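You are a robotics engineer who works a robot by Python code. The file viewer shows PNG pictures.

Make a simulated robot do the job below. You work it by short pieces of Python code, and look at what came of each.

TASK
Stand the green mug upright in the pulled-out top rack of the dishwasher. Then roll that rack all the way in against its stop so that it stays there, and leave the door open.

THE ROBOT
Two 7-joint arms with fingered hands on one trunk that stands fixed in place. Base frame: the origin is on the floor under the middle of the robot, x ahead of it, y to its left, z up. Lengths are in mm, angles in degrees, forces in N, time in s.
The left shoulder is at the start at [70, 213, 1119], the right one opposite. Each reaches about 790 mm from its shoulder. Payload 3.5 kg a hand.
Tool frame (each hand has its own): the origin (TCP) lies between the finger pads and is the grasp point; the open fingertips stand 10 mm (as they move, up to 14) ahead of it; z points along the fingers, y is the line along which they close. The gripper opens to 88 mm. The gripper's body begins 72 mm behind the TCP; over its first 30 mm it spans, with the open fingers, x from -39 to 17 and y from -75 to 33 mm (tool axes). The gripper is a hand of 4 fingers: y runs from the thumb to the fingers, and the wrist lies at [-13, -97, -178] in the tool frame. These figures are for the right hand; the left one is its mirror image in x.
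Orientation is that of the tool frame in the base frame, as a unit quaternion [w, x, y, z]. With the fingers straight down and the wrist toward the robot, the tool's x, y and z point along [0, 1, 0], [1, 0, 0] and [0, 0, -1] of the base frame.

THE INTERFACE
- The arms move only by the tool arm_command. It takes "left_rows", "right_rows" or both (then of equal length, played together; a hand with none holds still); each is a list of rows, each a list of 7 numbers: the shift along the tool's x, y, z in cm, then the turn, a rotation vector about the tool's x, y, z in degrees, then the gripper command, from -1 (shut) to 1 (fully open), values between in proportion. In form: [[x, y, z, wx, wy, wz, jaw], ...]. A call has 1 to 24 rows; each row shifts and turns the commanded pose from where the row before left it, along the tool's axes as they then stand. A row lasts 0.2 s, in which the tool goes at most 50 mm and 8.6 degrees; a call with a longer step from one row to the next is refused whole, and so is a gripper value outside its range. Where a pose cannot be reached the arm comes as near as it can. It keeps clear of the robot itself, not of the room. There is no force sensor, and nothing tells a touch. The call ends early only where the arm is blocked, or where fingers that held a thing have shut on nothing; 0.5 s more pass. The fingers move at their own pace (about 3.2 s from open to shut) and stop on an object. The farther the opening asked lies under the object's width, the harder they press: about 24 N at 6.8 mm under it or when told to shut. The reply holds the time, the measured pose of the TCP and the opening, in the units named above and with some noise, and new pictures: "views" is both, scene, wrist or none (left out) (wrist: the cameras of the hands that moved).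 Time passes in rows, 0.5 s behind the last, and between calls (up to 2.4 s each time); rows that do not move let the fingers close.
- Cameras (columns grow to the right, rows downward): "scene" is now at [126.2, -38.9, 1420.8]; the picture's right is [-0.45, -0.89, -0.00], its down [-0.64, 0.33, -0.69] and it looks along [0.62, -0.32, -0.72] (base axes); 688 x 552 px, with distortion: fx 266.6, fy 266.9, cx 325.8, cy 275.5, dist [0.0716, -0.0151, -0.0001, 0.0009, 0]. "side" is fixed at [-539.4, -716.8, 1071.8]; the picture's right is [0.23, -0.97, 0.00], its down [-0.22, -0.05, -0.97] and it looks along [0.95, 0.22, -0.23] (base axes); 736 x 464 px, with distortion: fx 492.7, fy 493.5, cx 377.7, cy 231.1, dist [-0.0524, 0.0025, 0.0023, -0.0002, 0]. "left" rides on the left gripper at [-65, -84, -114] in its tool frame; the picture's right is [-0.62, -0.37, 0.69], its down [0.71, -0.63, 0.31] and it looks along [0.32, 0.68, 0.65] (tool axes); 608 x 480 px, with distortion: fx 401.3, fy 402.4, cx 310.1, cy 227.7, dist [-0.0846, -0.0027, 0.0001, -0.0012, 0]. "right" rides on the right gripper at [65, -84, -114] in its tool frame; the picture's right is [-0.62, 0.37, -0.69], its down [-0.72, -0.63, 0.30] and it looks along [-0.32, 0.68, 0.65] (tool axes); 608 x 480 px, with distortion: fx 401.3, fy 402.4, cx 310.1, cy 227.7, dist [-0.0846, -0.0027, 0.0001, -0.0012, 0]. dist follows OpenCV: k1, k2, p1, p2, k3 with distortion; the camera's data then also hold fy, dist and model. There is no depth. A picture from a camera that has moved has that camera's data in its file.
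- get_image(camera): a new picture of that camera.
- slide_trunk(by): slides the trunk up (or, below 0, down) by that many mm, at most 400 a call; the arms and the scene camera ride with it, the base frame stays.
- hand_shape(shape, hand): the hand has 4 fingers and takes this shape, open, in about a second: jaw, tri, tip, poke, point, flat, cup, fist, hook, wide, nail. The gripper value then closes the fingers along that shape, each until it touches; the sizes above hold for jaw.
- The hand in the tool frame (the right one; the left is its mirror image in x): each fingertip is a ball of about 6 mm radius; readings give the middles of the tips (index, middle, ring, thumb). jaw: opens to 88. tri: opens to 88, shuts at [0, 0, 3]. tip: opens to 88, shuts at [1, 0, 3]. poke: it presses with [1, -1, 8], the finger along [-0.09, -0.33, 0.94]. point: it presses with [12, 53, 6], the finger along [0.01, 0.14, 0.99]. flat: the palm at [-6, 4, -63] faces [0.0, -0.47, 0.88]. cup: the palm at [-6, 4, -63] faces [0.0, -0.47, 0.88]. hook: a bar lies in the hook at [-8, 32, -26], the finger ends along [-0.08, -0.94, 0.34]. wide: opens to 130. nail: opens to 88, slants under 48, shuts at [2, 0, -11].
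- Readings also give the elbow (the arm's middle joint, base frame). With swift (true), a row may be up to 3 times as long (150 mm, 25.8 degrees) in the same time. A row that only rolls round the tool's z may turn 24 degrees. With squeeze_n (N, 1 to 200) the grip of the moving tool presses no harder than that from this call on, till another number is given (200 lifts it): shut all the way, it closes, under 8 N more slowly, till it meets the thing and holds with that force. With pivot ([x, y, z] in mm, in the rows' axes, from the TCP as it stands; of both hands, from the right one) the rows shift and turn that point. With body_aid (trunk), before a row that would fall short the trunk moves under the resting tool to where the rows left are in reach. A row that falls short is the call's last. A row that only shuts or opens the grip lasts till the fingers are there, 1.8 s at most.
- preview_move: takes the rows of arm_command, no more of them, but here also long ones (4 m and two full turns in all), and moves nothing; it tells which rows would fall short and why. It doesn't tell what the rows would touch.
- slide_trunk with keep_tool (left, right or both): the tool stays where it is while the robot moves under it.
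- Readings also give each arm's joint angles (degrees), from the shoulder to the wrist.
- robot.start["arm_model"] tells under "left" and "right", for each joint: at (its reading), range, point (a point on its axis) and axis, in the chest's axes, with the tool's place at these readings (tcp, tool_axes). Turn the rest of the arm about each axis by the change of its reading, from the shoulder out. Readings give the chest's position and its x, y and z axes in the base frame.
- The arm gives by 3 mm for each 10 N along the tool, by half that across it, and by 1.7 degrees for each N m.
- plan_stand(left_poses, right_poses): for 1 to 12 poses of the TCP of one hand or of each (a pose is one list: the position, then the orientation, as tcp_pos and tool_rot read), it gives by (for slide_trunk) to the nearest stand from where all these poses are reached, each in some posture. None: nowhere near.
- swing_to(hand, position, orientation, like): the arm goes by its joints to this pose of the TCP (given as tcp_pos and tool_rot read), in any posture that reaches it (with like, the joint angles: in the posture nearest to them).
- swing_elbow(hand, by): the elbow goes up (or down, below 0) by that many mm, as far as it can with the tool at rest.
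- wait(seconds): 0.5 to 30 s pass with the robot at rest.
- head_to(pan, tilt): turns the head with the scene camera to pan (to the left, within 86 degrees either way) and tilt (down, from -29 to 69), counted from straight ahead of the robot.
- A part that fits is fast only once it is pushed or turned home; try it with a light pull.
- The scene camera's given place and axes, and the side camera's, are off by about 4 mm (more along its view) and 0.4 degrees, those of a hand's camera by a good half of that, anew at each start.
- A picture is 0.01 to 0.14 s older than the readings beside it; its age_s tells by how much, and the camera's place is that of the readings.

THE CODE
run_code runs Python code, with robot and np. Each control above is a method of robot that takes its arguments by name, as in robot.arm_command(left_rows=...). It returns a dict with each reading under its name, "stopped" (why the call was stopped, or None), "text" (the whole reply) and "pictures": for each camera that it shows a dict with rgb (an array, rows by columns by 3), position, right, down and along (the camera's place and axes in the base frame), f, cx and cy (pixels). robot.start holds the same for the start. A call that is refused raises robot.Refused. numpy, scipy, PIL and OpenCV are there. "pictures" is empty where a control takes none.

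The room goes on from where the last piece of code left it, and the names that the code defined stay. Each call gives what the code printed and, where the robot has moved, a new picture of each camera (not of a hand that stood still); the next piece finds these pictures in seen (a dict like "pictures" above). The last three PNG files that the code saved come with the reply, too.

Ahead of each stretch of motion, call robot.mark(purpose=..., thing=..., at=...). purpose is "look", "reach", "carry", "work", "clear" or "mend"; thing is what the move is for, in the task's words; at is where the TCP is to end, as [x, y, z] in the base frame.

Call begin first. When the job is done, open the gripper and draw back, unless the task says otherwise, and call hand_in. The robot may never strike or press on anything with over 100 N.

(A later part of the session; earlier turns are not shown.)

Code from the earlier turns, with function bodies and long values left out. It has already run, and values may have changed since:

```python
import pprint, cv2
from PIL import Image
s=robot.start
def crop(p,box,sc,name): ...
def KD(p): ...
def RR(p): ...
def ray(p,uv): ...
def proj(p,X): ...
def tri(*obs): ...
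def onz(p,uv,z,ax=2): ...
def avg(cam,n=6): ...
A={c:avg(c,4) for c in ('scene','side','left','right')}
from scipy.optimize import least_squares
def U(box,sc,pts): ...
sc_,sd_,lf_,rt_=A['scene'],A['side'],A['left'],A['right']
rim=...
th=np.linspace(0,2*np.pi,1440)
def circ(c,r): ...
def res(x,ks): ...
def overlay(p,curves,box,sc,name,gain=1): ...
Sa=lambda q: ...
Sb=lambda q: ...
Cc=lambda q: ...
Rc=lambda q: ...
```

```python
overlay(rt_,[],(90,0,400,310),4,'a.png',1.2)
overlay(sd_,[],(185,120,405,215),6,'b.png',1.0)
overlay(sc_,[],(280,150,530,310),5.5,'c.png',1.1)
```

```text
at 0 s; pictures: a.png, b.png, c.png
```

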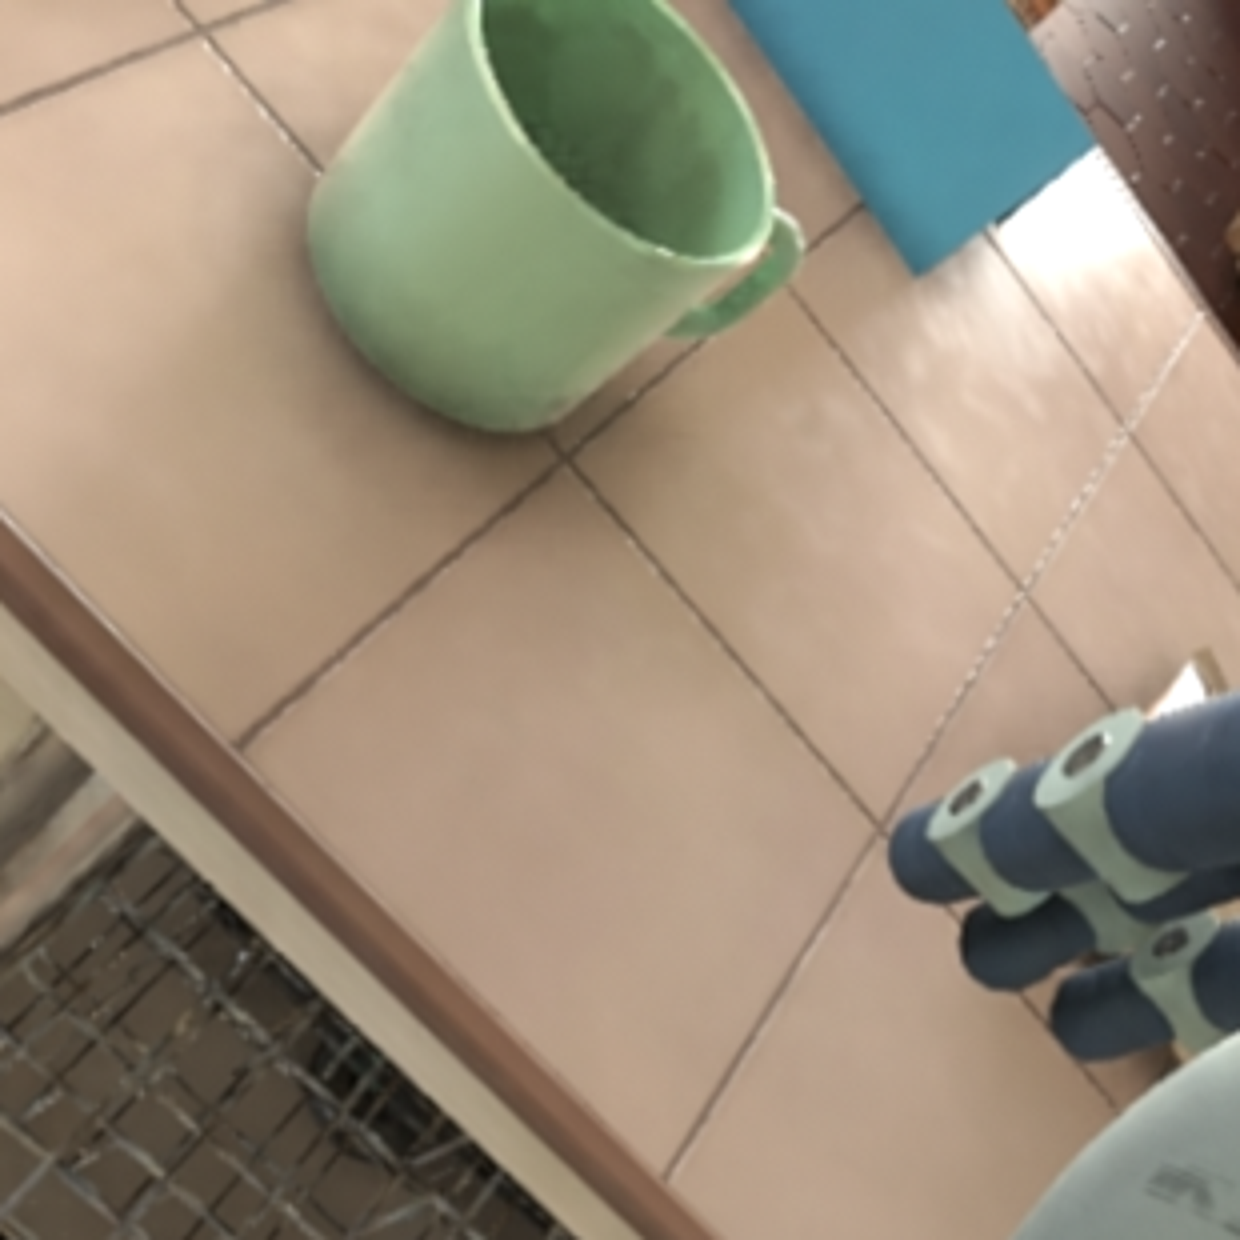

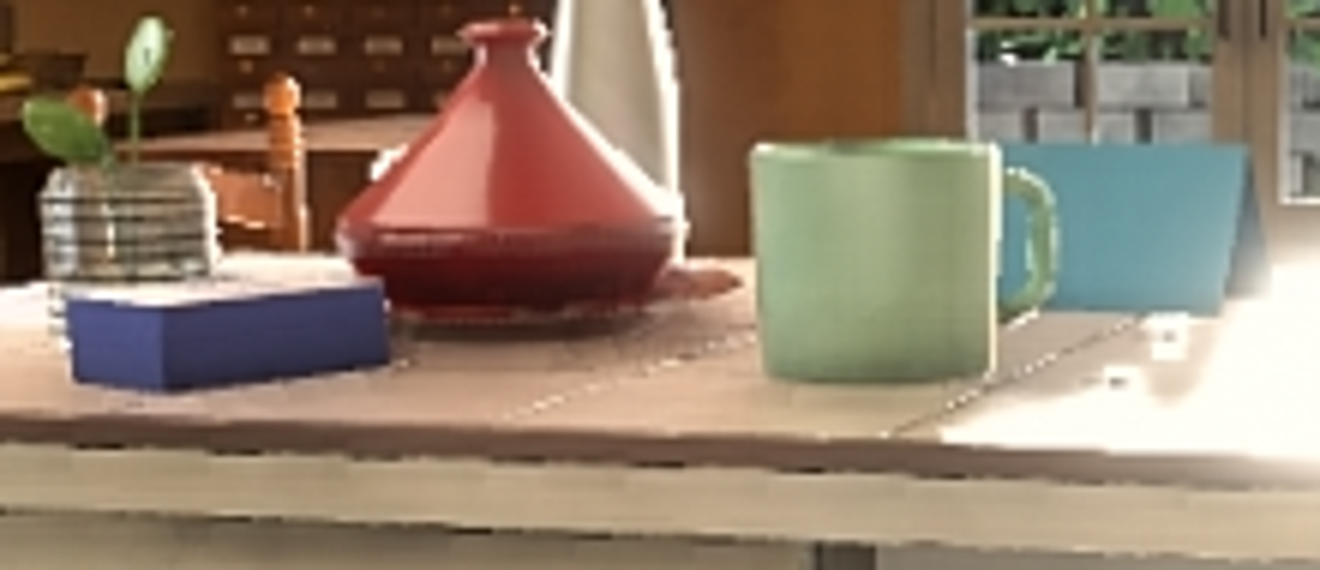

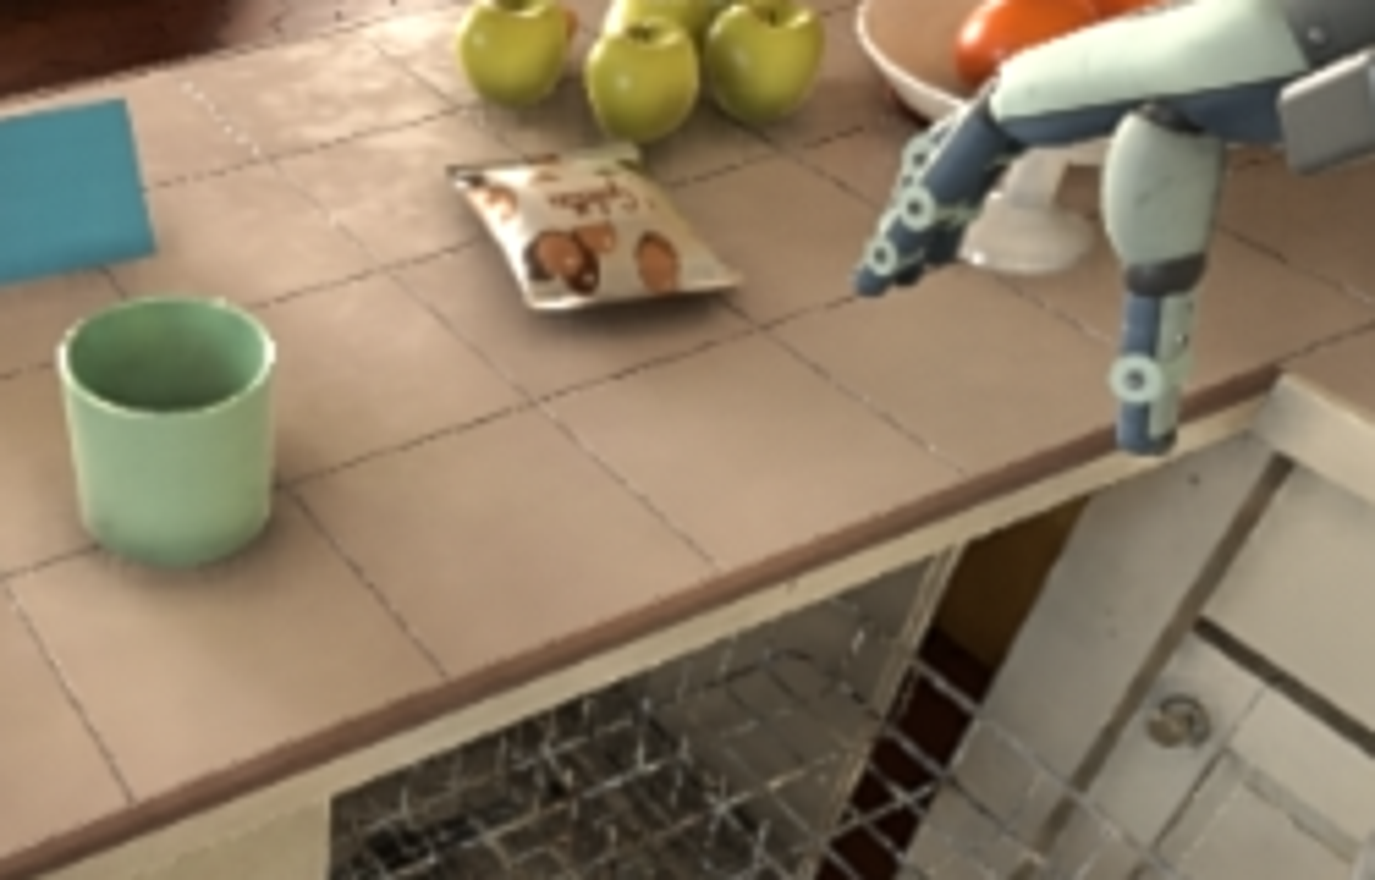

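```python
from scipy.spatial.transform import Rotation as Rot
Ra=lambda q:U((90,0),4,[q])[0]; S3=lambda q:U((185,120),6,[q])[0]; C3=lambda q:U((280,150),5.5,[q])[0]; C2=lambda q:U((170,150),7,[q])[0]; L2=lambda q:U((320,0),3.5,[q])[0]; S4=lambda q:U((160,0),6,[q])[0]
LM={
't1':dict(scene=C2((770,737)),left=L2((724,489)),right=Ra((200,29))),
't2':dict(scene=U((280,195),14,[(722,604)])[0],right=Ra((564,457))),
't3':dict(scene=C3((535,401)),right=Ra((880,831))),
't4':dict(scene=C3((383,269)),right=Ra((1025,592))),
't5':dict(scene=C2((641,516)),left=L2((375,256))),
'e1':dict(scene=C3((449,680)),right=Ra((237,748))),
'e2':dict(scene=C3((720,572)),right=Ra((665,1180))),
'cardBL':dict(scene=C2((582,398)),left=L2((227,153))),
'cardBR':dict(scene=C2((970,320)),right=Ra((918,278)),side=S3((1219,317))),
'cardTR':dict(scene=C2((929,125)),right=Ra((1098,143)),side=S3((1250,145))),
'b1':dict(scene=C2((156,1030)),left=L2((228,1272)),side=S3((66,301))),
'b2':dict(scene=C2((390,1022)),left=L2((479,1213)),side=S3((161,305))),
'b3':dict(scene=C2((457,773)),left=L2((378,786)),side=S3((383,279))),
'b4':dict(scene=C2((253,778)),left=L2((167,880))),
'b5':dict(scene=C2((413,1089)),left=L2((539,1222)),side=S3((165,392))),
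'knob':dict(side=Sa((85,120)),scene=Cc((18,548)),right=Rc((160,82))),
'p1':dict(side=Sa((90,645)),scene=Cc((430,945))),
'p2':dict(side=Sa((172,540)),scene=Cc((345,830))),
'p3':dict(side=Sa((243,450)),scene=Cc((272,720))),
}
for i,(a,b,c) in enumerate([((900,705),(782,725),(345,1063)),((932,625),(715,648),(428,955)),((955,545),(648,578),(500,853)),((985,480),(590,510),(565,757)),((1005,405),(532,440),(630,668))]):
    LM['ti%d'%i]=dict(side=Sa(a),scene=Cc(b),right=Rc(c))
def Q2R(q): return Rot.from_quat([q[1],q[2],q[3],q[0]]).as_matrix()
def R2Q(R):
    q=Rot.from_matrix(R).as_quat(); return [float(q[3]),float(q[0]),float(q[1]),float(q[2])]
def tips(r,h): return np.array(r[h+'_tcp_pos'])+np.array(r[h+'_fingertips'])@Q2R(r[h+'_tool_rot']).T
tr,tl=tips(s,'right'),tips(s,'left')
known=[('side',tr[3],S4((996,397))),('side',tr[0],S4((1078,428))),('side',tl[3],S4((244,478))),('scene',tr[0],C3((870,282))),('scene',tr[3],C3((1146,432))),('scene',tl[3],C2((381,592)))]
cams=['scene','side','left','right']
def adj(p,x):
    q=dict(p);R=RR(p).T
    q['position']=np.array(p['position'])+R@x[:3]
    R2=R@Rot.from_rotvec(np.radians(x[3:6])).as_matrix()
    q['right'],q['down'],q['along']=R2.T;return q
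names=list(LM);X0=np.array([tri(*[(A[c],u) for c,u in LM[n].items()])[0] for n in names])
sig=np.array([[3,3,5,.3,.3,.3]]*2+[[1.8,1.8,3,.2,.2,.2]]*2)
flat=['t1','t2','t3','t4','t5','cardBL','cardBR','b5']
def rs(x):
    C={c:adj(A[c],x[6*i:6*i+6]) for i,c in enumerate(cams)};X=x[24:].reshape(-1,3)
    o=list(x[:24]/sig.ravel())
    for n,Xn in zip(names,X):
        for c,u in LM[n].items(): o+=list((proj(C[c],Xn)[0]-u)/.5)
    for c,Xn,u in known: o+=list((proj(C[c],Xn)[0]-u)/1.2)
    z=np.array([X[names.index(n),2] for n in flat]);o+=list((z-z.mean())/.5)
    return np.array(o)
f=least_squares(rs,np.r_[np.zeros(24),X0.ravel()],loss='soft_l1')
CX={c:f.x[6*i:6*i+6] for i,c in enumerate(cams)}
B={c:adj(A[c],CX[c]) for c in cams}
print({c:CX[c].round(2) for c in cams},np.sqrt(np.mean(f.fun**2)),np.abs(f.fun).max())
for n,X in zip(names,f.x[24:].reshape(-1,3)): print(n,X.round(1))
rim['left']=[L2(q) for q in [(646,10),(660,58)]]
f2=least_squares(lambda x:[np.min(np.linalg.norm(proj(B[k],circ(x[:3],x[3]))-q,axis=1)) for k in rim for q in rim[k]],[722,-290,1000,54],diff_step=1e-3)
print(f2.x.round(1),np.round(f2.fun,1))
m=f2.x
cv=[circ(m[:3],m[3]),circ([m[0],m[1],906],m[3])]
overlay(B['right'],cv,(140,0,320,130),6,'a.png');overlay(B['left'],cv,(480,0,608,120),6,'b.png');overlay(B['side'],cv,(295,130,375,195),10,'c.png')
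```

```text
{'scene': array([-2.94, -1.63,  2.48,  0.22, -0.13,  0.05]), 'side': array([-0.73, -0.79, -1.35,  0.3 ,  0.03,  0.19]), 'left': array([ 0.08,  1.44,  0.54, -0.11, -0.03, -0.05]), 'right': array([ 0.46, -0.39, -0.19, -0.06,  0.15, -0.06])} 0.5265604504749851 2.92962437361939
t1 [ 713.2 -182.5  904.4]
t2 [ 713.8 -352.5  904.3]
t3 [ 713.3 -523.3  904.3]
t4 [ 889.2 -522.2  904.2]
t5 [ 887.9 -182.8  904.3]
e1 [ 541.8 -353.4  903.8]
e2 [ 544.  -524.8  900.8]
cardBL [1000.3 -186.   904.3]
cardBR [ 979.2 -393.4  904.3]
cardTR [1030.5 -398.   989.8]
b1 [626.   58.2 940.1]
b2 [593.8  -9.8 942.1]
b3 [700.4 -59.8 944.1]
b4 [730.6   7.1 945. ]
b5 [595.2  -9.7 904.3]
knob [ 550.2 -273.3  642.2]
p1 [ 330.2 -359.   585.3]
p2 [ 390.2 -358.4  585.3]
p3 [ 449.6 -358.4  584.9]
ti0 [ 340.2 -568.4  588. ]
ti1 [ 385.5 -570.   587.3]
ti2 [ 429.7 -569.   588.3]
ti3 [ 474.2 -569.2  586.3]
ti4 [ 518.5 -568.3  589.5]
[ 724.4 -289.5 1003.7   54.8] [0.  0.2 0.1 0.1 0.2 0.2 0.  0.3 0.8 0.7 1.  0.6 1.1 0.5 0.1 1.5 0.6 0.1
 1.  0.5 0.7 0.4 0.1]
at 0 s; pictures: a.png, b.png, c.png
```

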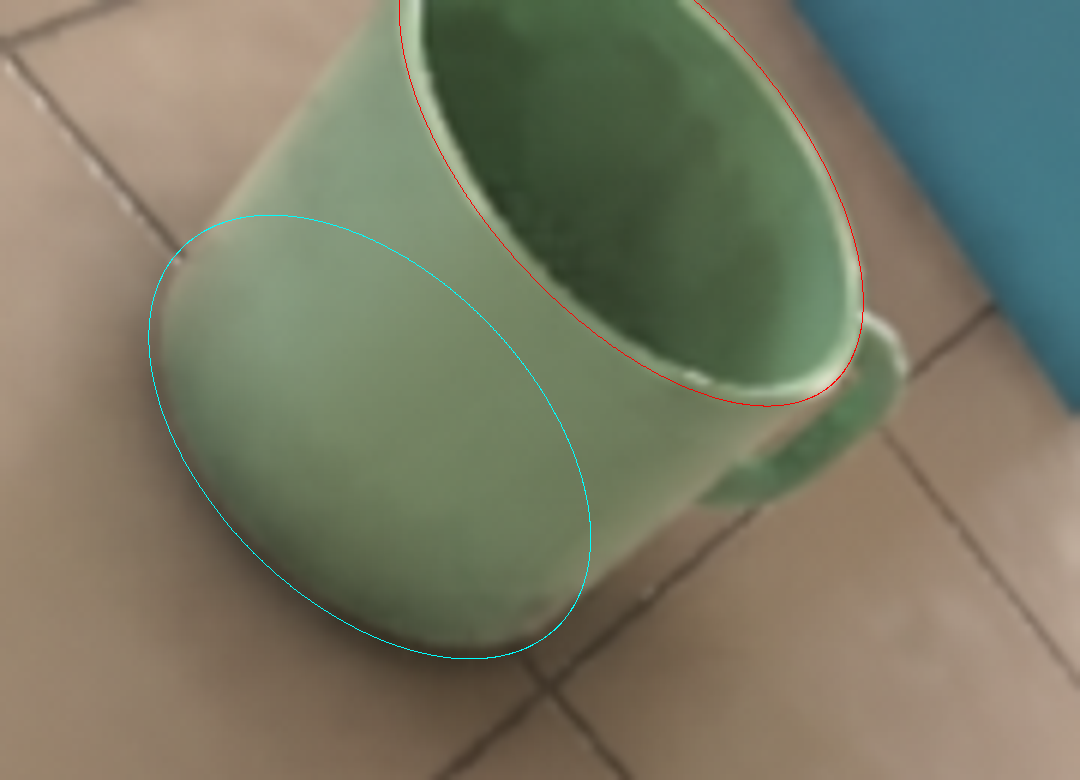

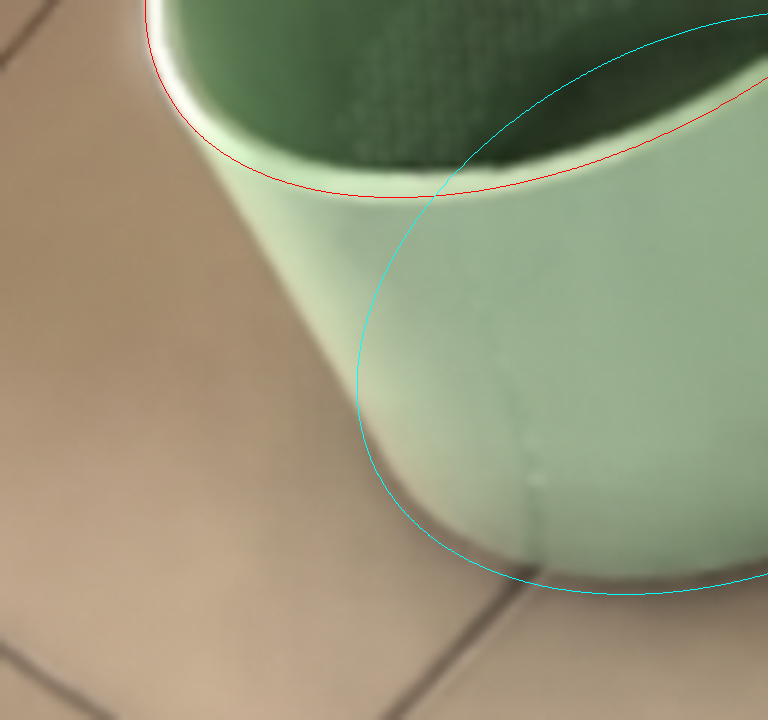

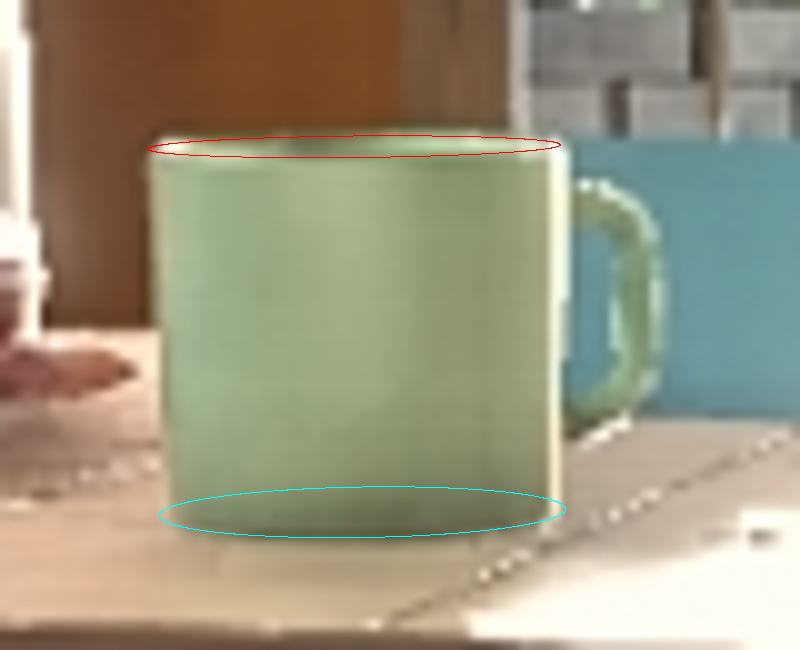

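```python
h=tri((B['side'],U((295,130),10,[(640,225)])[0]),(B['right'],U((140,0),6,[(888,365)])[0]));print('handle',h,np.degrees(np.arctan2(h[0][1]+290,h[0][0]-724.4)),np.hypot(h[0][1]+290,h[0][0]-724.4))
sd,sc,rt=B['side'],B['scene'],B['right']
print('front posts',[onz(sd,Sa(q),586) for q in [(155,715),(325,740),(497,760),(678,780),(862,800),(1050,820)]],[onz(sd,Sb(q),586) for q in [(120,765),(320,790),(515,815),(720,840),(925,860)]])
print('back posts',[onz(sd,Sa(q),586) for q in [(590,110),(712,117),(835,125),(965,135),(1095,145)]],[onz(sd,Sb(q),586) for q in [(105,70),(237,85),(372,95),(505,108),(642,120),(780,125)]])
# floor crossings: wire3 / cross wire 3,  wire4/cross 2 ...
for a,b in [((460,680),(300,680)),((527,648),(385,742)),((383,718),(215,610)),((597,742),(285,875)),((527,778),(195,800)),((448,825),(103,735))]:
    print('floor',tri((sc,Cc(a)),(rt,Rc(b))))
for q in [(540,625),(690,635),(835,652),(645,740),(798,755)]: print('floor side',onz(sd,Sa(q),508))
print('counter edge',onz(sc,C3((449,700)),897),onz(sd,np.array([280+640/4,200+(62)/4]),535,0))
print('dw frame',onz(sd,np.array([280+262/4,200+(85)/4]),-350,1),onz(sd,np.array([280+262/4,200+(85)/4]),600,0),onz(sd,np.array([280+1140/4,200+(125)/4]),600,0))
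```

```text
handle (array([ 789.8, -349.1,  978.4]), [array([-0.4,  0.2]), array([1. , 0.4])]) -42.10316635625987 88.1474333148731
front posts [array([ 297.7, -388.3,  586. ]), array([ 295.5, -433.4,  586. ]), array([ 295.7, -477.2,  586. ]), array([ 296.3, -522.3,  586. ]), array([ 296.9, -567.2,  586. ]), array([ 297.6, -612.3,  586. ])] [array([ 296. , -657.1,  586. ]), array([ 294.9, -703.3,  586. ]), array([ 293.4, -747.4,  586. ]), array([ 292.3, -792.8,  586. ]), array([ 293.3, -837.5,  586. ])]
back posts [array([ 741.1, -387.7,  586. ]), array([ 743.7, -431.5,  586. ]), array([ 745.3, -475.4,  586. ]), array([ 745.4, -521.4,  586. ]), array([ 745.5, -566.9,  586. ])] [array([ 750.4, -611.3,  586. ]), array([ 745.8, -656.7,  586. ]), array([ 746.2, -702. ,  586. ]), array([ 743.5, -746.2,  586. ]), array([ 742.1, -791. ,  586. ]), array([ 747.2, -835.9,  586. ])]
floor (array([ 445.2, -474.6,  533.7]), [array([-0.4, -0.3]), array([-0.3,  0.9])])
floor (array([ 447.3, -520. ,  527.2]), [array([-0.5, -0.4]), array([-0.4,  1.3])])
floor (array([ 448.1, -431. ,  525.3]), [array([-0.2, -0.2]), array([-0.2,  0.5])])
floor (array([ 388.5, -521.3,  523.4]), [array([0.4, 0.2]), array([ 0.2, -0.9])])
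floor (array([ 388.8, -474.1,  529.3]), [array([-0.1, -0.1]), array([-0. ,  0.2])])
floor (array([ 390.5, -432.1,  513.1]), [array([0.2, 0.1]), array([ 0.2, -0.6])])
floor side [ 510.1 -430.1  508. ]
floor side [ 514.  -475.6  508. ]
floor side [ 513.2 -520.1  508. ]
floor side [ 450.  -477.1  508. ]
floor side [ 451.3 -521.2  508. ]
counter edge [ 534.6 -350.1  897. ] [ 535.  -606.2  859.9]
dw frame [ 656.1 -350.   810.5] [ 600.  -367.2  822.8] [ 600.  -882.2  823.4]
at 0 s; pictures: none, as the robot has not moved
```

```python
def rack(dx=0,zf=510,zt=586):
    cv=[]
    x0,x1,y0,y1=296+dx,746+dx,-358,-866
    cv.append(np.array([[x0,y0,zt],[x1,y0,zt],[x1,y1,zt],[x0,y1,zt],[x0,y0,zt]]))
    for y in -387.5-45*np.arange(11):
        for x in 330+60*np.arange(7): cv.append(np.array([[x+dx,y,zf]]))
    return cv
overlay(sd,rack(),(295,280,445,430),8,'a.png',1.4)
overlay(sc,rack(),(330,255,530,420),7,'b.png',1.6)
overlay(rt,rack(),(0,190,310,480),4,'c.png',1.8)
```

```text
at 0 s; pictures: a.png, b.png, c.png
```

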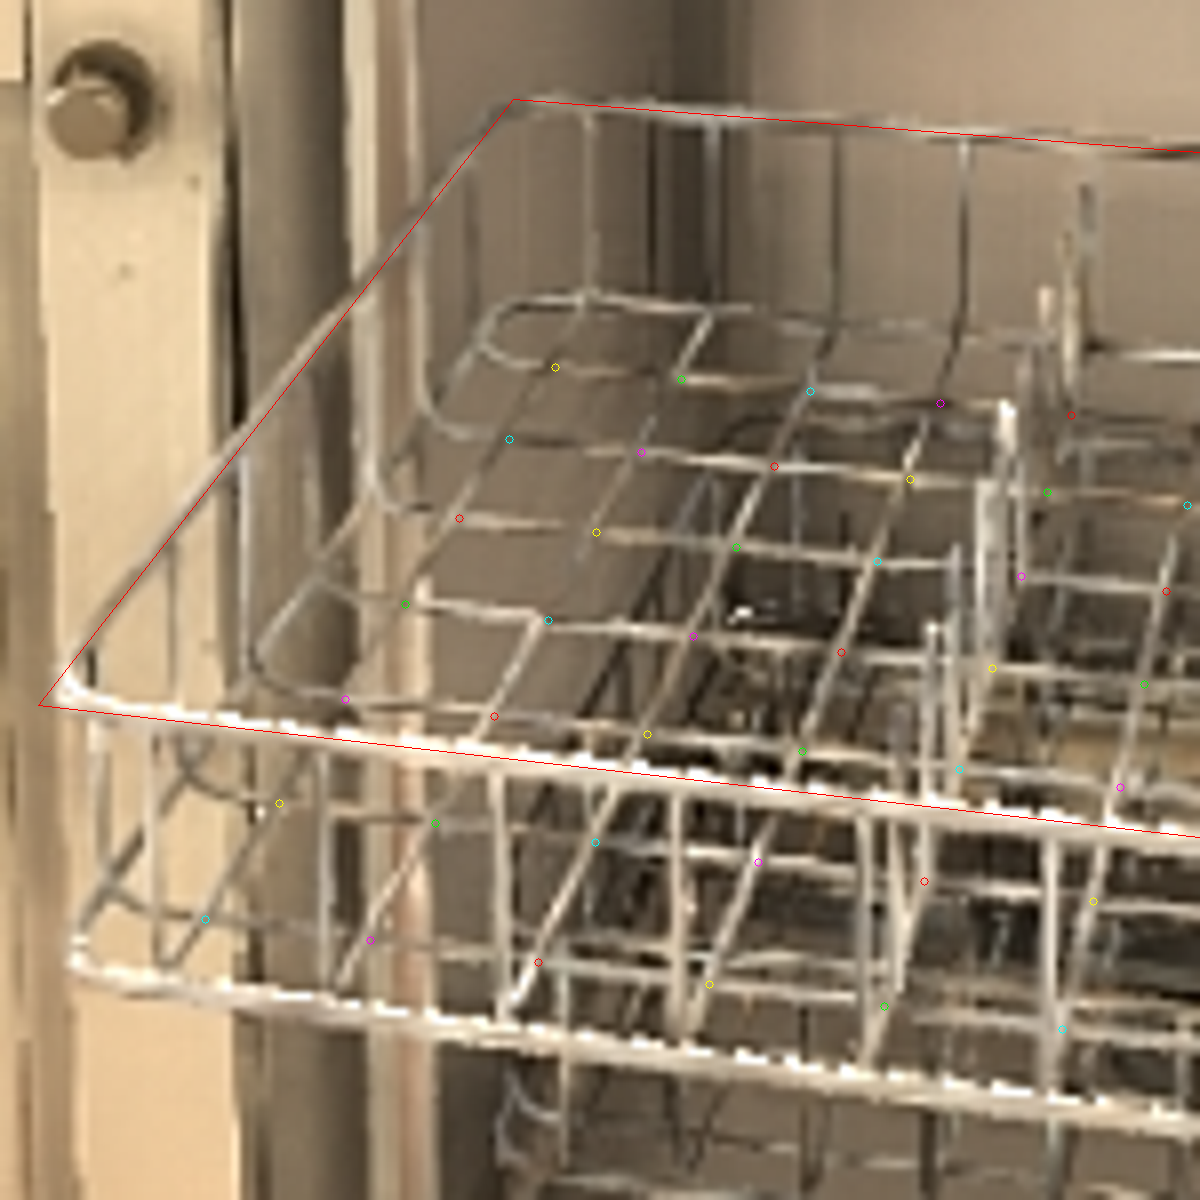

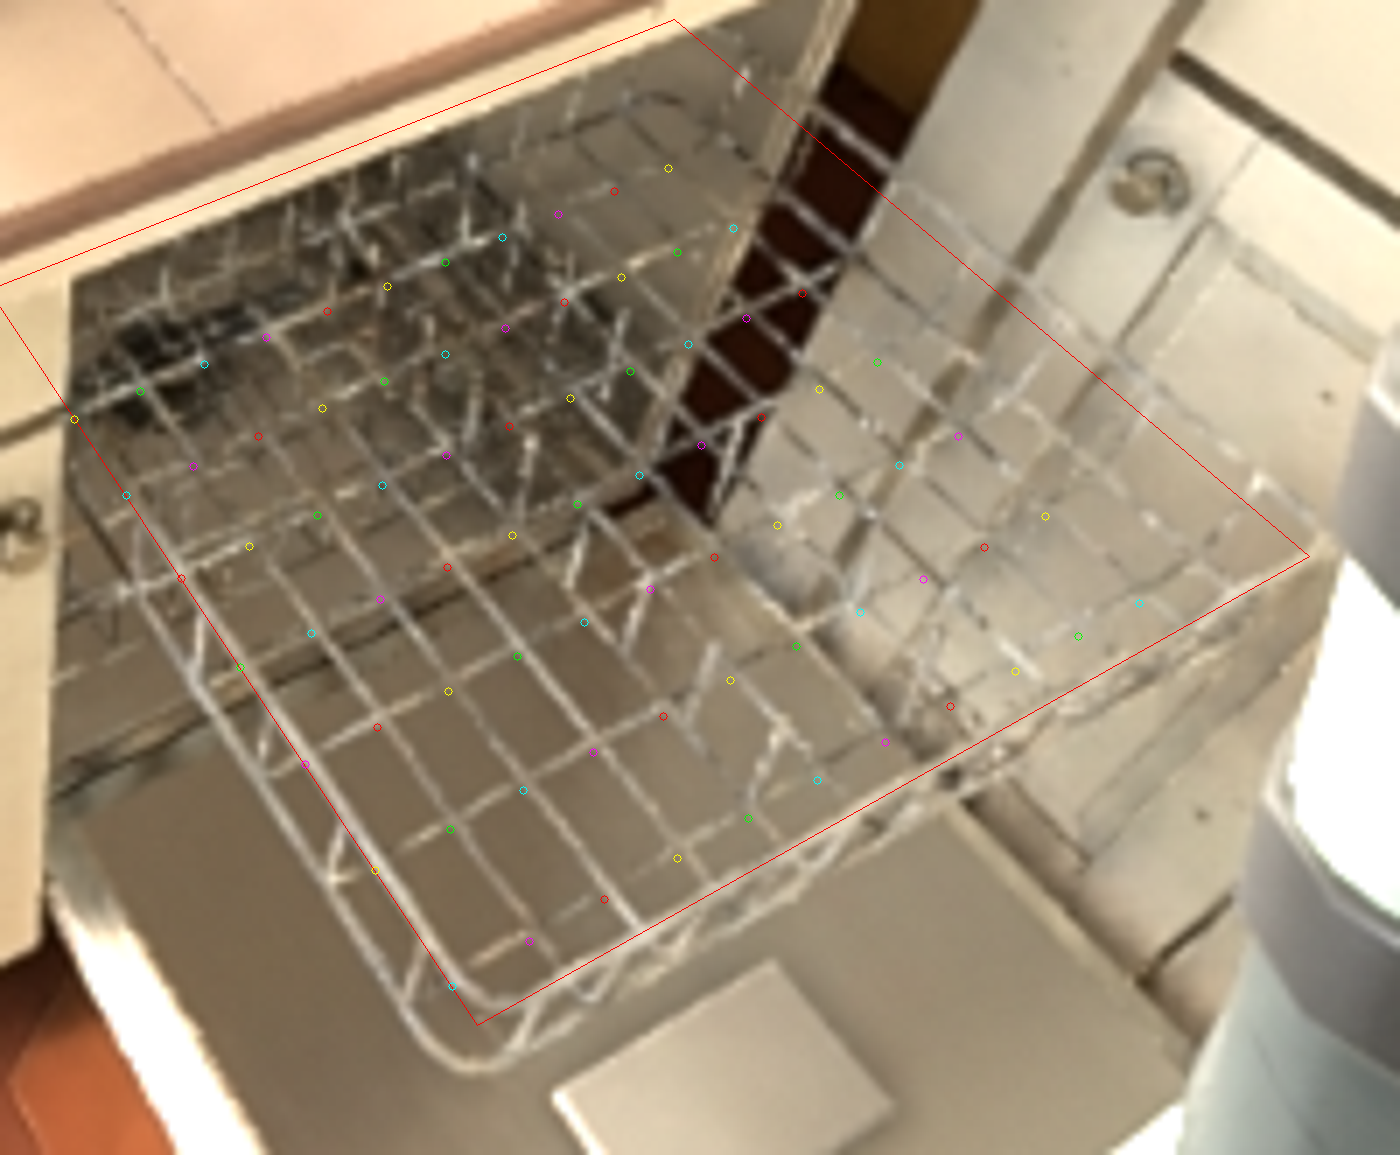

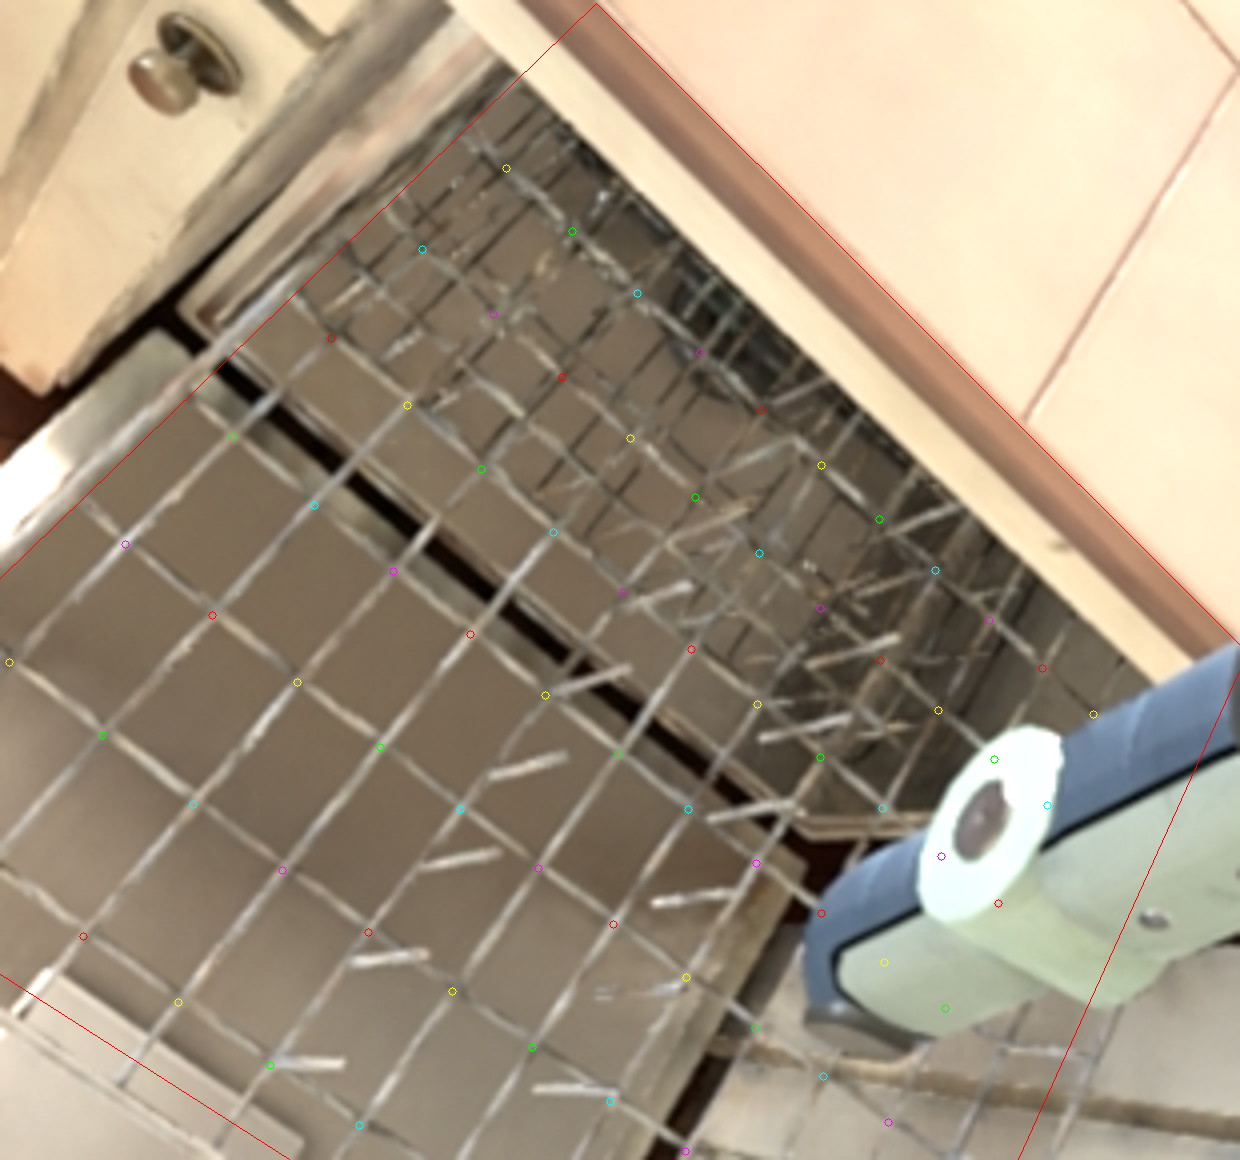

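```python
AM=s['arm_model']['right']
def fk(q,chest=None,cax=None,full=False):
    chest=np.array(s['chest position'] if chest is None else chest,float);C=np.array(s['chest axes'] if cax is None else cax).T
    R=np.eye(3);t=np.zeros(3);pts=[]
    for i in range(7):
        a=np.array(AM['axis'][i]);a/=np.linalg.norm(a);p=np.array(AM['point'][i])
        pts.append(chest+C@(R@p+t))
        Ri=Rot.from_rotvec(a*np.radians(q[i]-AM['at'][i])).as_matrix()
        t=t+R@(p-Ri@p);R=R@Ri
    P_=chest+C@(R@np.array(AM['tcp'])+t);Rt=C@R@np.array(AM['tool_axes']).T
    return (P_,Rt,np.array(pts)) if full else (P_,Rt)
lo,hi=np.array(AM['range']).T
def ik(p,R,q0,chest=None,w=.02):
    def r(q):
        P_,Rt=fk(q,chest);return np.r_[P_-p,3*np.degrees(Rot.from_matrix(Rt@R.T).as_rotvec()),w*(q-q0)]
    f=least_squares(r,np.clip(q0,lo+2.1,hi-2.1),bounds=(lo+2,hi-2));return f.x,np.linalg.norm(f.fun[:6])
def Rg(phi,th_):
    phi,t=np.radians([phi,th_]);y=np.array([np.cos(phi),np.sin(phi),0]);hz=np.array([-np.sin(phi),np.cos(phi),0])
    z=hz*np.cos(t)+np.array([0,0,-np.sin(t)]);return np.c_[np.cross(y,z),y,z]
def rows_from(p0,R0,poses,g):
    rows=[]
    for i,(p,R) in enumerate(poses):
        gi=g[i] if hasattr(g,'__len__') else g
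        rows.append([float(v) for v in np.r_[R0.T@(p-p0)/10,np.degrees(Rot.from_matrix(R0.T@R).as_rotvec()),gi]]);p0,R0=p,R
    return rows
def slerp(R0,R1,u): return R0@Rot.from_rotvec(u*Rot.from_matrix(R0.T@R1).as_rotvec()).as_matrix()
def line(p0,R0,p1,R1,n): return [(np.array(p0)+(np.array(p1)-np.array(p0))*u,slerp(R0,R1,u)) for u in np.arange(1,n+1)/n]
def cur(r): return np.array(r['right_tcp_pos'],float),Q2R(r['right_tool_rot'])
p0,R0=cur(s)
for phi,t in [(-90,30),(-105,30),(-100,40)]:
    R=Rg(phi,t);G=np.array([718,-290,975.])
    W=[(G-90*R[:,2],R),(G,R),(G+[0,0,50],R),(np.array([400,-440,1020.]),R),(np.array([410,-460,585.]),R)]
    q=np.array(s['right_joint angles']);a,b=p0,R0
    print(phi,t)
    for w in W:
        for pp,RR_ in line(a,b,*w,10): q,e=ik(pp,RR_,q)
        a,b=w;print('  ',w[0].round(),q.round(),round(e,1),fk(q,full=True)[2][3].round())
    print(robot.preview_move(right_rows=rows_from(p0,R0,W,1))['text'])
# finger joints in tool frame
for n,a,b in [('DIP',C3((881,256)),Ra((965,800))),('PIP',C3((915,207)),Ra((1087,757))),('thIP',C3((1136,379)),Rc((985,820)))]:
    X,e=tri((sc,a),(rt,b));print(n,(R0.T@(X-p0)).round(1),e)
```

```text
-90 30
   [ 640. -290. 1020.] [135. -21.  -8. 102.  32.   9. 122.] 0.0 [ 287. -111. 1294.]
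   [ 718. -290.  975.] [117. -18. -12.  76.  33.   2. 117.] 0.0 [ 336. -130. 1223.]
   [ 718. -290. 1025.] [124. -18. -12.  78.  31.  -2. 114.] 0.0 [ 321. -130. 1254.]
   [ 400. -440. 1020.] [168.  59.   7. 142.  82.  48.  91.] 31.0 [ 131. -464. 1265.]
   [ 410. -460.  585.] [ 57.  28.  17.  69.  29.  73. 102.] 0.0 [ 278. -342.  949.]
right hand would fall short: row 1, 4, 5 (row 1: the arm would meet the robot's body; short by 134.0 mm and 43.0 degrees; another posture of the arm reaches the last pose; with body_aid the robot looks for a place from which the rows are in reach)
right fingertips at the last pose, as now bent (base frame): [[412.0, -509.0, 588.0], [406.0, -511.0, 576.0], [396.0, -511.0, 565.0], [409.0, -410.0, 584.0]]
-105 30
   [ 643. -270. 1020.] [129. -21.   2.  87.  53.  -9. 123.] 0.0 [ 302. -106. 1269.]
   [ 718. -290.  975.] [109. -18.  -9.  57.  51. -16. 114.] 0.0 [ 347. -126. 1182.]
   [ 718. -290. 1025.] [115. -18.  -8.  60.  50. -18. 111.] 0.0 [ 338. -125. 1213.]
   [ 400. -440. 1020.] [151.  27.  10. 142.  82.  31. 131.] 21.1 [ 226. -343. 1335.]
   [ 410. -460.  585.] [ 53.   7.   1.  59.  61.  39. 149.] 0.0 [ 286. -248.  918.]
right hand would fall short: row 1, 4, 5 (row 1: the arm would meet the robot's body; short by 217.0 mm and 74.0 degrees; another posture of the arm reaches the last pose; with body_aid the robot looks for a place from which the rows are in reach)
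right fingertips at the last pose, as now bent (base frame): [[399.0, -509.0, 588.0], [393.0, -508.0, 576.0], [384.0, -506.0, 565.0], [422.0, -412.0, 584.0]]
-100 40
   [ 650. -278. 1033.] [134. -21.  -5.  87.  38. -17. 113.] 0.0 [ 290. -110. 1289.]
   [ 718. -290.  975.] [113. -18. -13.  61.  38. -22. 109.] 0.0 [ 342. -128. 1205.]
   [ 718. -290. 1025.] [119. -18. -13.  62.  37. -25. 106.] 0.0 [ 331. -128. 1232.]
   [ 400. -440. 1020.] [163.  42.  12. 142.  82.  27. 103.] 12.0 [ 162. -407. 1323.]
   [ 410. -460.  585.] [ 62.  17.  10.  71.  51.  50. 125.] 0.0 [ 308. -295.  960.]
right hand would fall short: row 1, 4, 5 (row 1: the arm would meet the robot's body; short by 205.0 mm and 67.0 degrees; another posture of the arm reaches the last pose; with body_aid the robot looks for a place from which the rows are in reach)
right fingertips at the last pose, as now bent (base frame): [[404.0, -510.0, 588.0], [396.0, -509.0, 576.0], [385.0, -507.0, 567.0], [417.0, -411.0, 584.0]]
DIP [ 11.8  43.7 -11.7] [array([ 0. , -0.1]), array([-0.1,  0.1])]
PIP [ 13.2  36.9 -31.6] [array([ 0. , -0.2]), array([-0.7,  0.4])]
thIP [  7.7 -45.4 -17.4] [array([-0., -0.]), array([-0. ,  0.2])]
at 0 s; pictures: scene, side
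```

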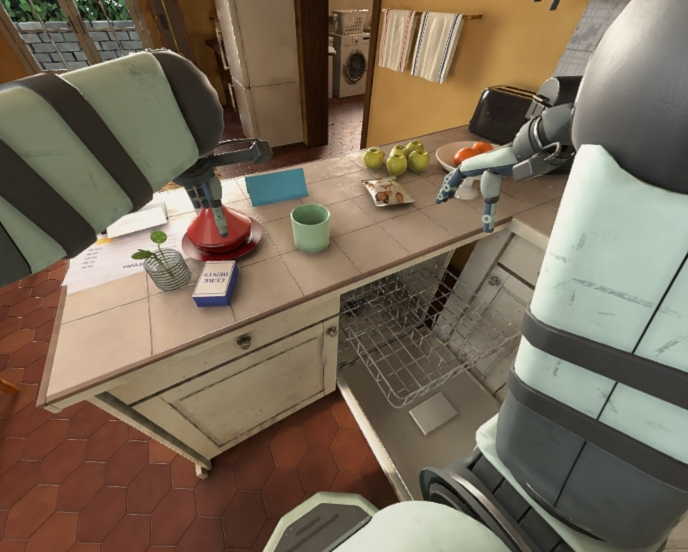

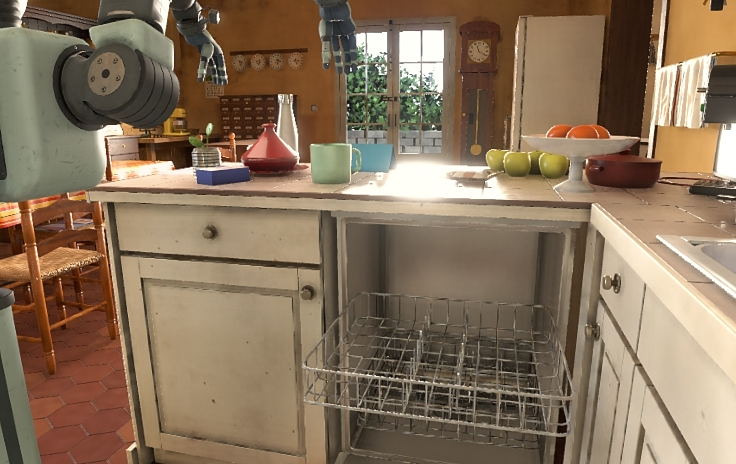

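```python
def Rp(phi,t):
    phi,t=np.radians([phi,t]);h=np.array([np.cos(phi),np.sin(phi),0]);up=np.array([0,0,1.])
    z=h*np.sin(t)-up*np.cos(t);y=h*np.cos(t)+up*np.sin(t);return np.c_[np.cross(y,z),y,z]
def pinch(c,zp,phi,t):
    R=Rp(phi,t);h=np.array([np.cos(np.radians(phi)),np.sin(np.radians(phi)),0])
    return np.array([c[0],c[1],zp])-50.8*h-R@np.array([-8,-.5,3]),R
MUG=np.array([724.4,-290.])
for phi,phi2 in [(-10,-10),(-15,-25),(0,0)]:
    G,R=pinch(MUG,967,phi,10);D,R2=pinch([420,-457],967-392,phi2,10)
    W=[(G+[0,0,75],R),(G,R),(G+[0,0,45],R),(np.r_[D[:2],1000.],R2),(D+[0,0,160],R2),(D,R2)]
    q=np.array(s['right_joint angles']);a,b=p0,R0
    print(phi,phi2)
    for w in W:
        for pp,RR_ in line(a,b,*w,10): q,e=ik(pp,RR_,q)
        a,b=w;print('  ',w[0].round(),q.round(),round(e,1),fk(q,full=True)[2][3].round())
    print(robot.preview_move(right_rows=rows_from(p0,R0,W,-.15))['text'])
for y in (-455,-500,-590):
  for phi,t in [(0,15),(-15,20)]:
    print(y,phi,t,robot.plan_stand(right_poses=[[250,y,570]+R2Q(Rp(phi,t)),[610,y,570]+R2Q(Rp(phi,t))])['text'])
overlay(sd,[],(335,395,555,464),6,'a.png',1.8)
```

```text
-10 -10
   [ 676. -273. 1045.] [129. -18. -45.  77. -36.  -6.  33.] 0.0 [ 305. -141. 1285.]
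   [ 676. -273.  970.] [122. -19. -43.  80. -31.   3.  33.] 0.0 [ 324. -136. 1252.]
   [ 676. -273. 1015.] [127. -19. -45.  79. -34.  -2.  33.] 0.0 [ 313. -138. 1273.]
   [ 371. -440. 1000.] [151.   6. -72. 133. -62.   8. -39.] 0.0 [ 221. -269. 1368.]
   [ 371. -440.  738.] [109.  42. -33. 114. -59.  40. -60.] 0.0 [ 275. -424. 1162.]
   [ 371. -440.  578.] [ 69.  41.  -4.  80. -49.  45. -45.] 0.0 [ 265. -410. 1011.]
every row is in reach
right fingertips at the last pose, as now bent (base frame): [[418.0, -444.0, 584.0], [417.0, -458.0, 583.0], [414.0, -472.0, 586.0], [321.0, -432.0, 568.0]]
-15 -25
   [ 677. -269. 1045.] [129. -21. -46.  77. -33.  -8.  39.] 0.0 [ 304. -128. 1280.]
   [ 677. -269.  970.] [122. -21. -42.  80. -26.  -0.  38.] 0.0 [ 321. -125. 1252.]
   [ 677. -269. 1015.] [127. -21. -43.  79. -30.  -5.  38.] 0.0 [ 310. -128. 1272.]
   [ 377. -428. 1000.] [155.  -3. -62. 139. -43.  16. -19.] 0.0 [ 210. -221. 1380.]
   [ 377. -428.  738.] [107.  29. -30. 120. -43.  57. -30.] 0.0 [ 318. -369. 1170.]
   [ 377. -428.  578.] [ 74.  34.  -3.  88. -25.  57. -18.] 0.0 [ 298. -379. 1024.]
every row is in reach
right fingertips at the last pose, as now bent (base frame): [[421.0, -445.0, 584.0], [416.0, -458.0, 584.0], [410.0, -470.0, 587.0], [331.0, -408.0, 568.0]]
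0 0
   [ 674. -282. 1045.] [130. -12. -44.  75. -42.  -4.  22.] 0.0 [ 309. -173. 1290.]
   [ 674. -282.  970.] [123. -12. -42.  78. -38.   5.  20.] 0.0 [ 329. -169. 1258.]
   [ 674. -282. 1015.] [127. -12. -44.  77. -41.  -0.  21.] 0.0 [ 317. -171. 1278.]
   [ 369. -449. 1000.] [150.  12. -75. 127. -69.   0. -47.] 0.0 [ 220. -300. 1359.]
   [ 369. -449.  738.] [110.  47. -34. 109. -61.  28. -68.] 0.0 [ 255. -442. 1161.]
   [ 369. -449.  578.] [ 65.  46.  -1.  73. -55.  33. -55.] 0.0 [ 245. -425. 1005.]
every row is in reach
right fingertips at the last pose, as now bent (base frame): [[416.0, -444.0, 584.0], [417.0, -458.0, 584.0], [416.0, -472.0, 587.0], [318.0, -449.0, 568.0]]
-455 0 15 by: -400.0
-455 -15 20 by: -300.0
-500 0 15 by: -400.0
-500 -15 20 by: -400.0
-590 0 15 by: -400.0
-590 -15 20 by: -400.0
at 0 s; pictures: scene, side, a.png
```

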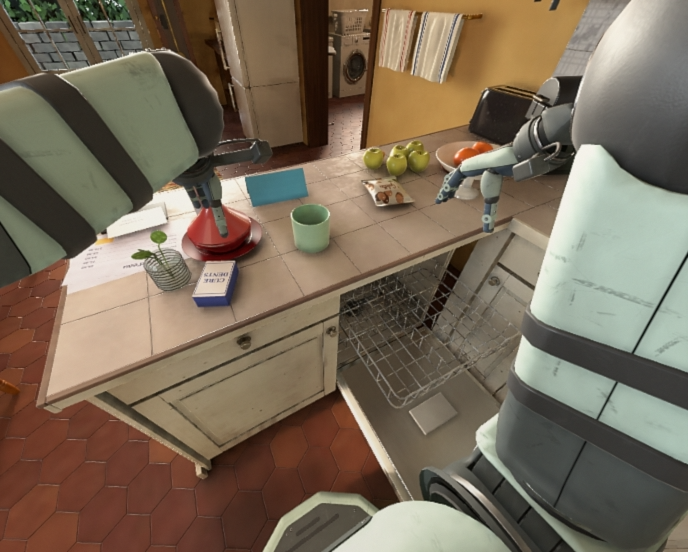

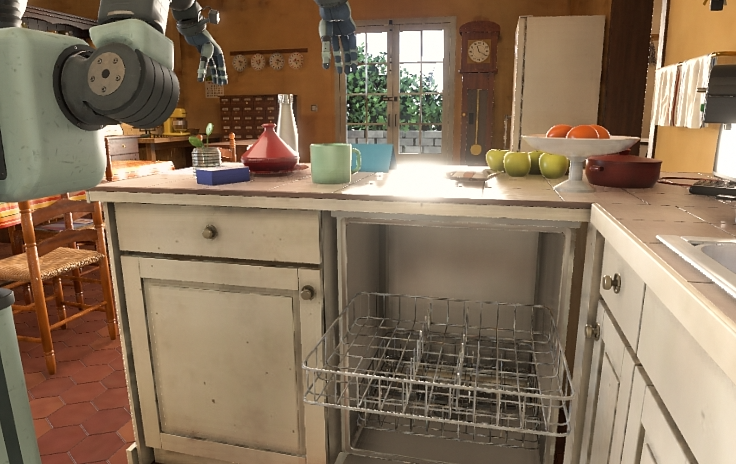

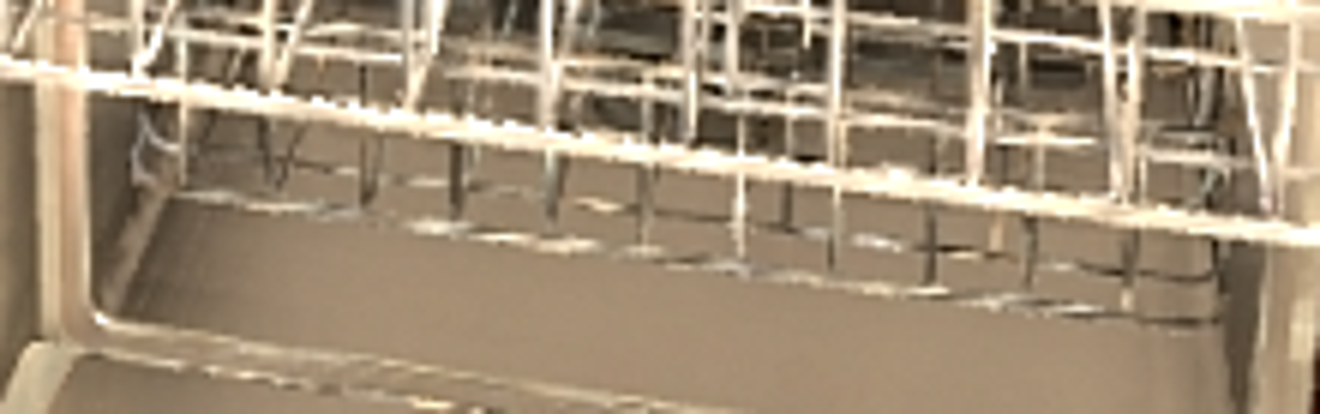

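```python
S5=lambda q:U((335,395),6,[q])[0]
for x in (600,630,660,690): print(x,onz(sd,S5((180,195)),x,0),onz(sd,S5((1128,315)),x,0))
print('tub corner',tri((sd,S5((97,320))),(rt,Rc((215,330)))))
for x in (570,590,610): print('opening',onz(sd,S5((92,300)),x,0),onz(sd,S5((1250,400)),x,0))
for d in (140,200,260,320):
  for y,phi,t in [(-450,0,20),(-450,-20,20),(-520,0,20),(-520,-20,20),(-600,-20,20)]:
    W=[(np.array([371,-440,900.]),Rp(-10,10)),(np.array([260,y,570.+d]),Rp(phi,t))]+[(np.array([x,y,570.+d]),Rp(phi,t)) for x in range(540,760,20)]
    tx=robot.preview_move(right_rows=rows_from(p0,R0,W,-.15))['text'].split('\n')[0]
    import re
    mm=re.search(r'row (\d+)',tx)
    print(d,y,phi,t,'first short x',540+20*(int(mm.group(1))-3) if mm else None,tx[tx.find('('):][:70])
```

```text
600 [ 600.  -410.3  252.8] [ 600.  -826.8  256.6]
630 [ 630.  -402.3  231.2] [ 630.  -829.8  235.2]
660 [ 660.  -394.2  209.7] [ 660.  -832.7  213.7]
690 [ 690.  -386.2  188.1] [ 690.  -835.6  192.2]
tub corner (array([ 659.7, -350.4,  132.8]), [array([-0.4,  0.1]), array([0.5, 0.2])])
opening [ 570.  -376.7  213.6] [ 570.  -875.5  245.1]
opening [ 590.  -370.6  198.2] [ 590.  -878.3  230.2]
opening [ 610.  -364.5  182.7] [ 610.  -881.2  215.3]
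140 -450 0 20 first short x 540 (row 3: joint 1 at its end (1 is at the shoulder); short by 42.0 mm an
140 -450 -20 20 first short x 540 (row 3: joint 1 at its end (1 is at the shoulder); short by 41.0 mm an
140 -520 0 20 first short x 540 (row 3: joint 1 at its end (1 is at the shoulder); short by 56.0 mm an
140 -520 -20 20 first short x 540 (row 3: joint 1 at its end (1 is at the shoulder); short by 46.0 mm an
140 -600 -20 20 first short x 540 (row 3: joint 1 at its end (1 is at the shoulder); short by 67.0 mm an
200 -450 0 20 first short x 720 (row 12: the arm is stretched; short by 5.0 mm and 0.0 degrees; the la
200 -450 -20 20 first short x 740 (row 13: the arm is stretched; short by 6.0 mm and 0.0 degrees; the la
200 -520 0 20 first short x 680 (row 10: the arm is stretched; short by 8.0 mm and 0.0 degrees; no cle
200 -520 -20 20 first short x 720 (row 12: the arm is stretched; short by 19.0 mm and 0.0 degrees; the l
200 -600 -20 20 first short x 660 (row 9: the arm is stretched; short by 14.0 mm and 0.0 degrees; no cle
260 -450 0 20 first short x None h
260 -450 -20 20 first short x None h
260 -520 0 20 first short x 700 (row 11: the arm is stretched; short by 5.0 mm and 0.0 degrees; no cle
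260 -520 -20 20 first short x 740 (row 13: the arm is stretched; short by 16.0 mm and 0.0 degrees; the l
260 -600 -20 20 first short x 680 (row 10: the arm is stretched; short by 8.0 mm and 0.0 degrees; no cle
320 -450 0 20 first short x None h
320 -450 -20 20 first short x 520 (row 2: joint 4, 5 at its end (1 is at the shoulder); short by 38.0 mm
320 -520 0 20 first short x 720 (row 12: the arm is stretched; short by 8.0 mm and 0.0 degrees; no cle
320 -520 -20 20 first short x None h
320 -600 -20 20 first short x 700 (row 11: the arm is stretched; short by 13.0 mm and 0.0 degrees; no cl
at 0 s; pictures: scene, side
```

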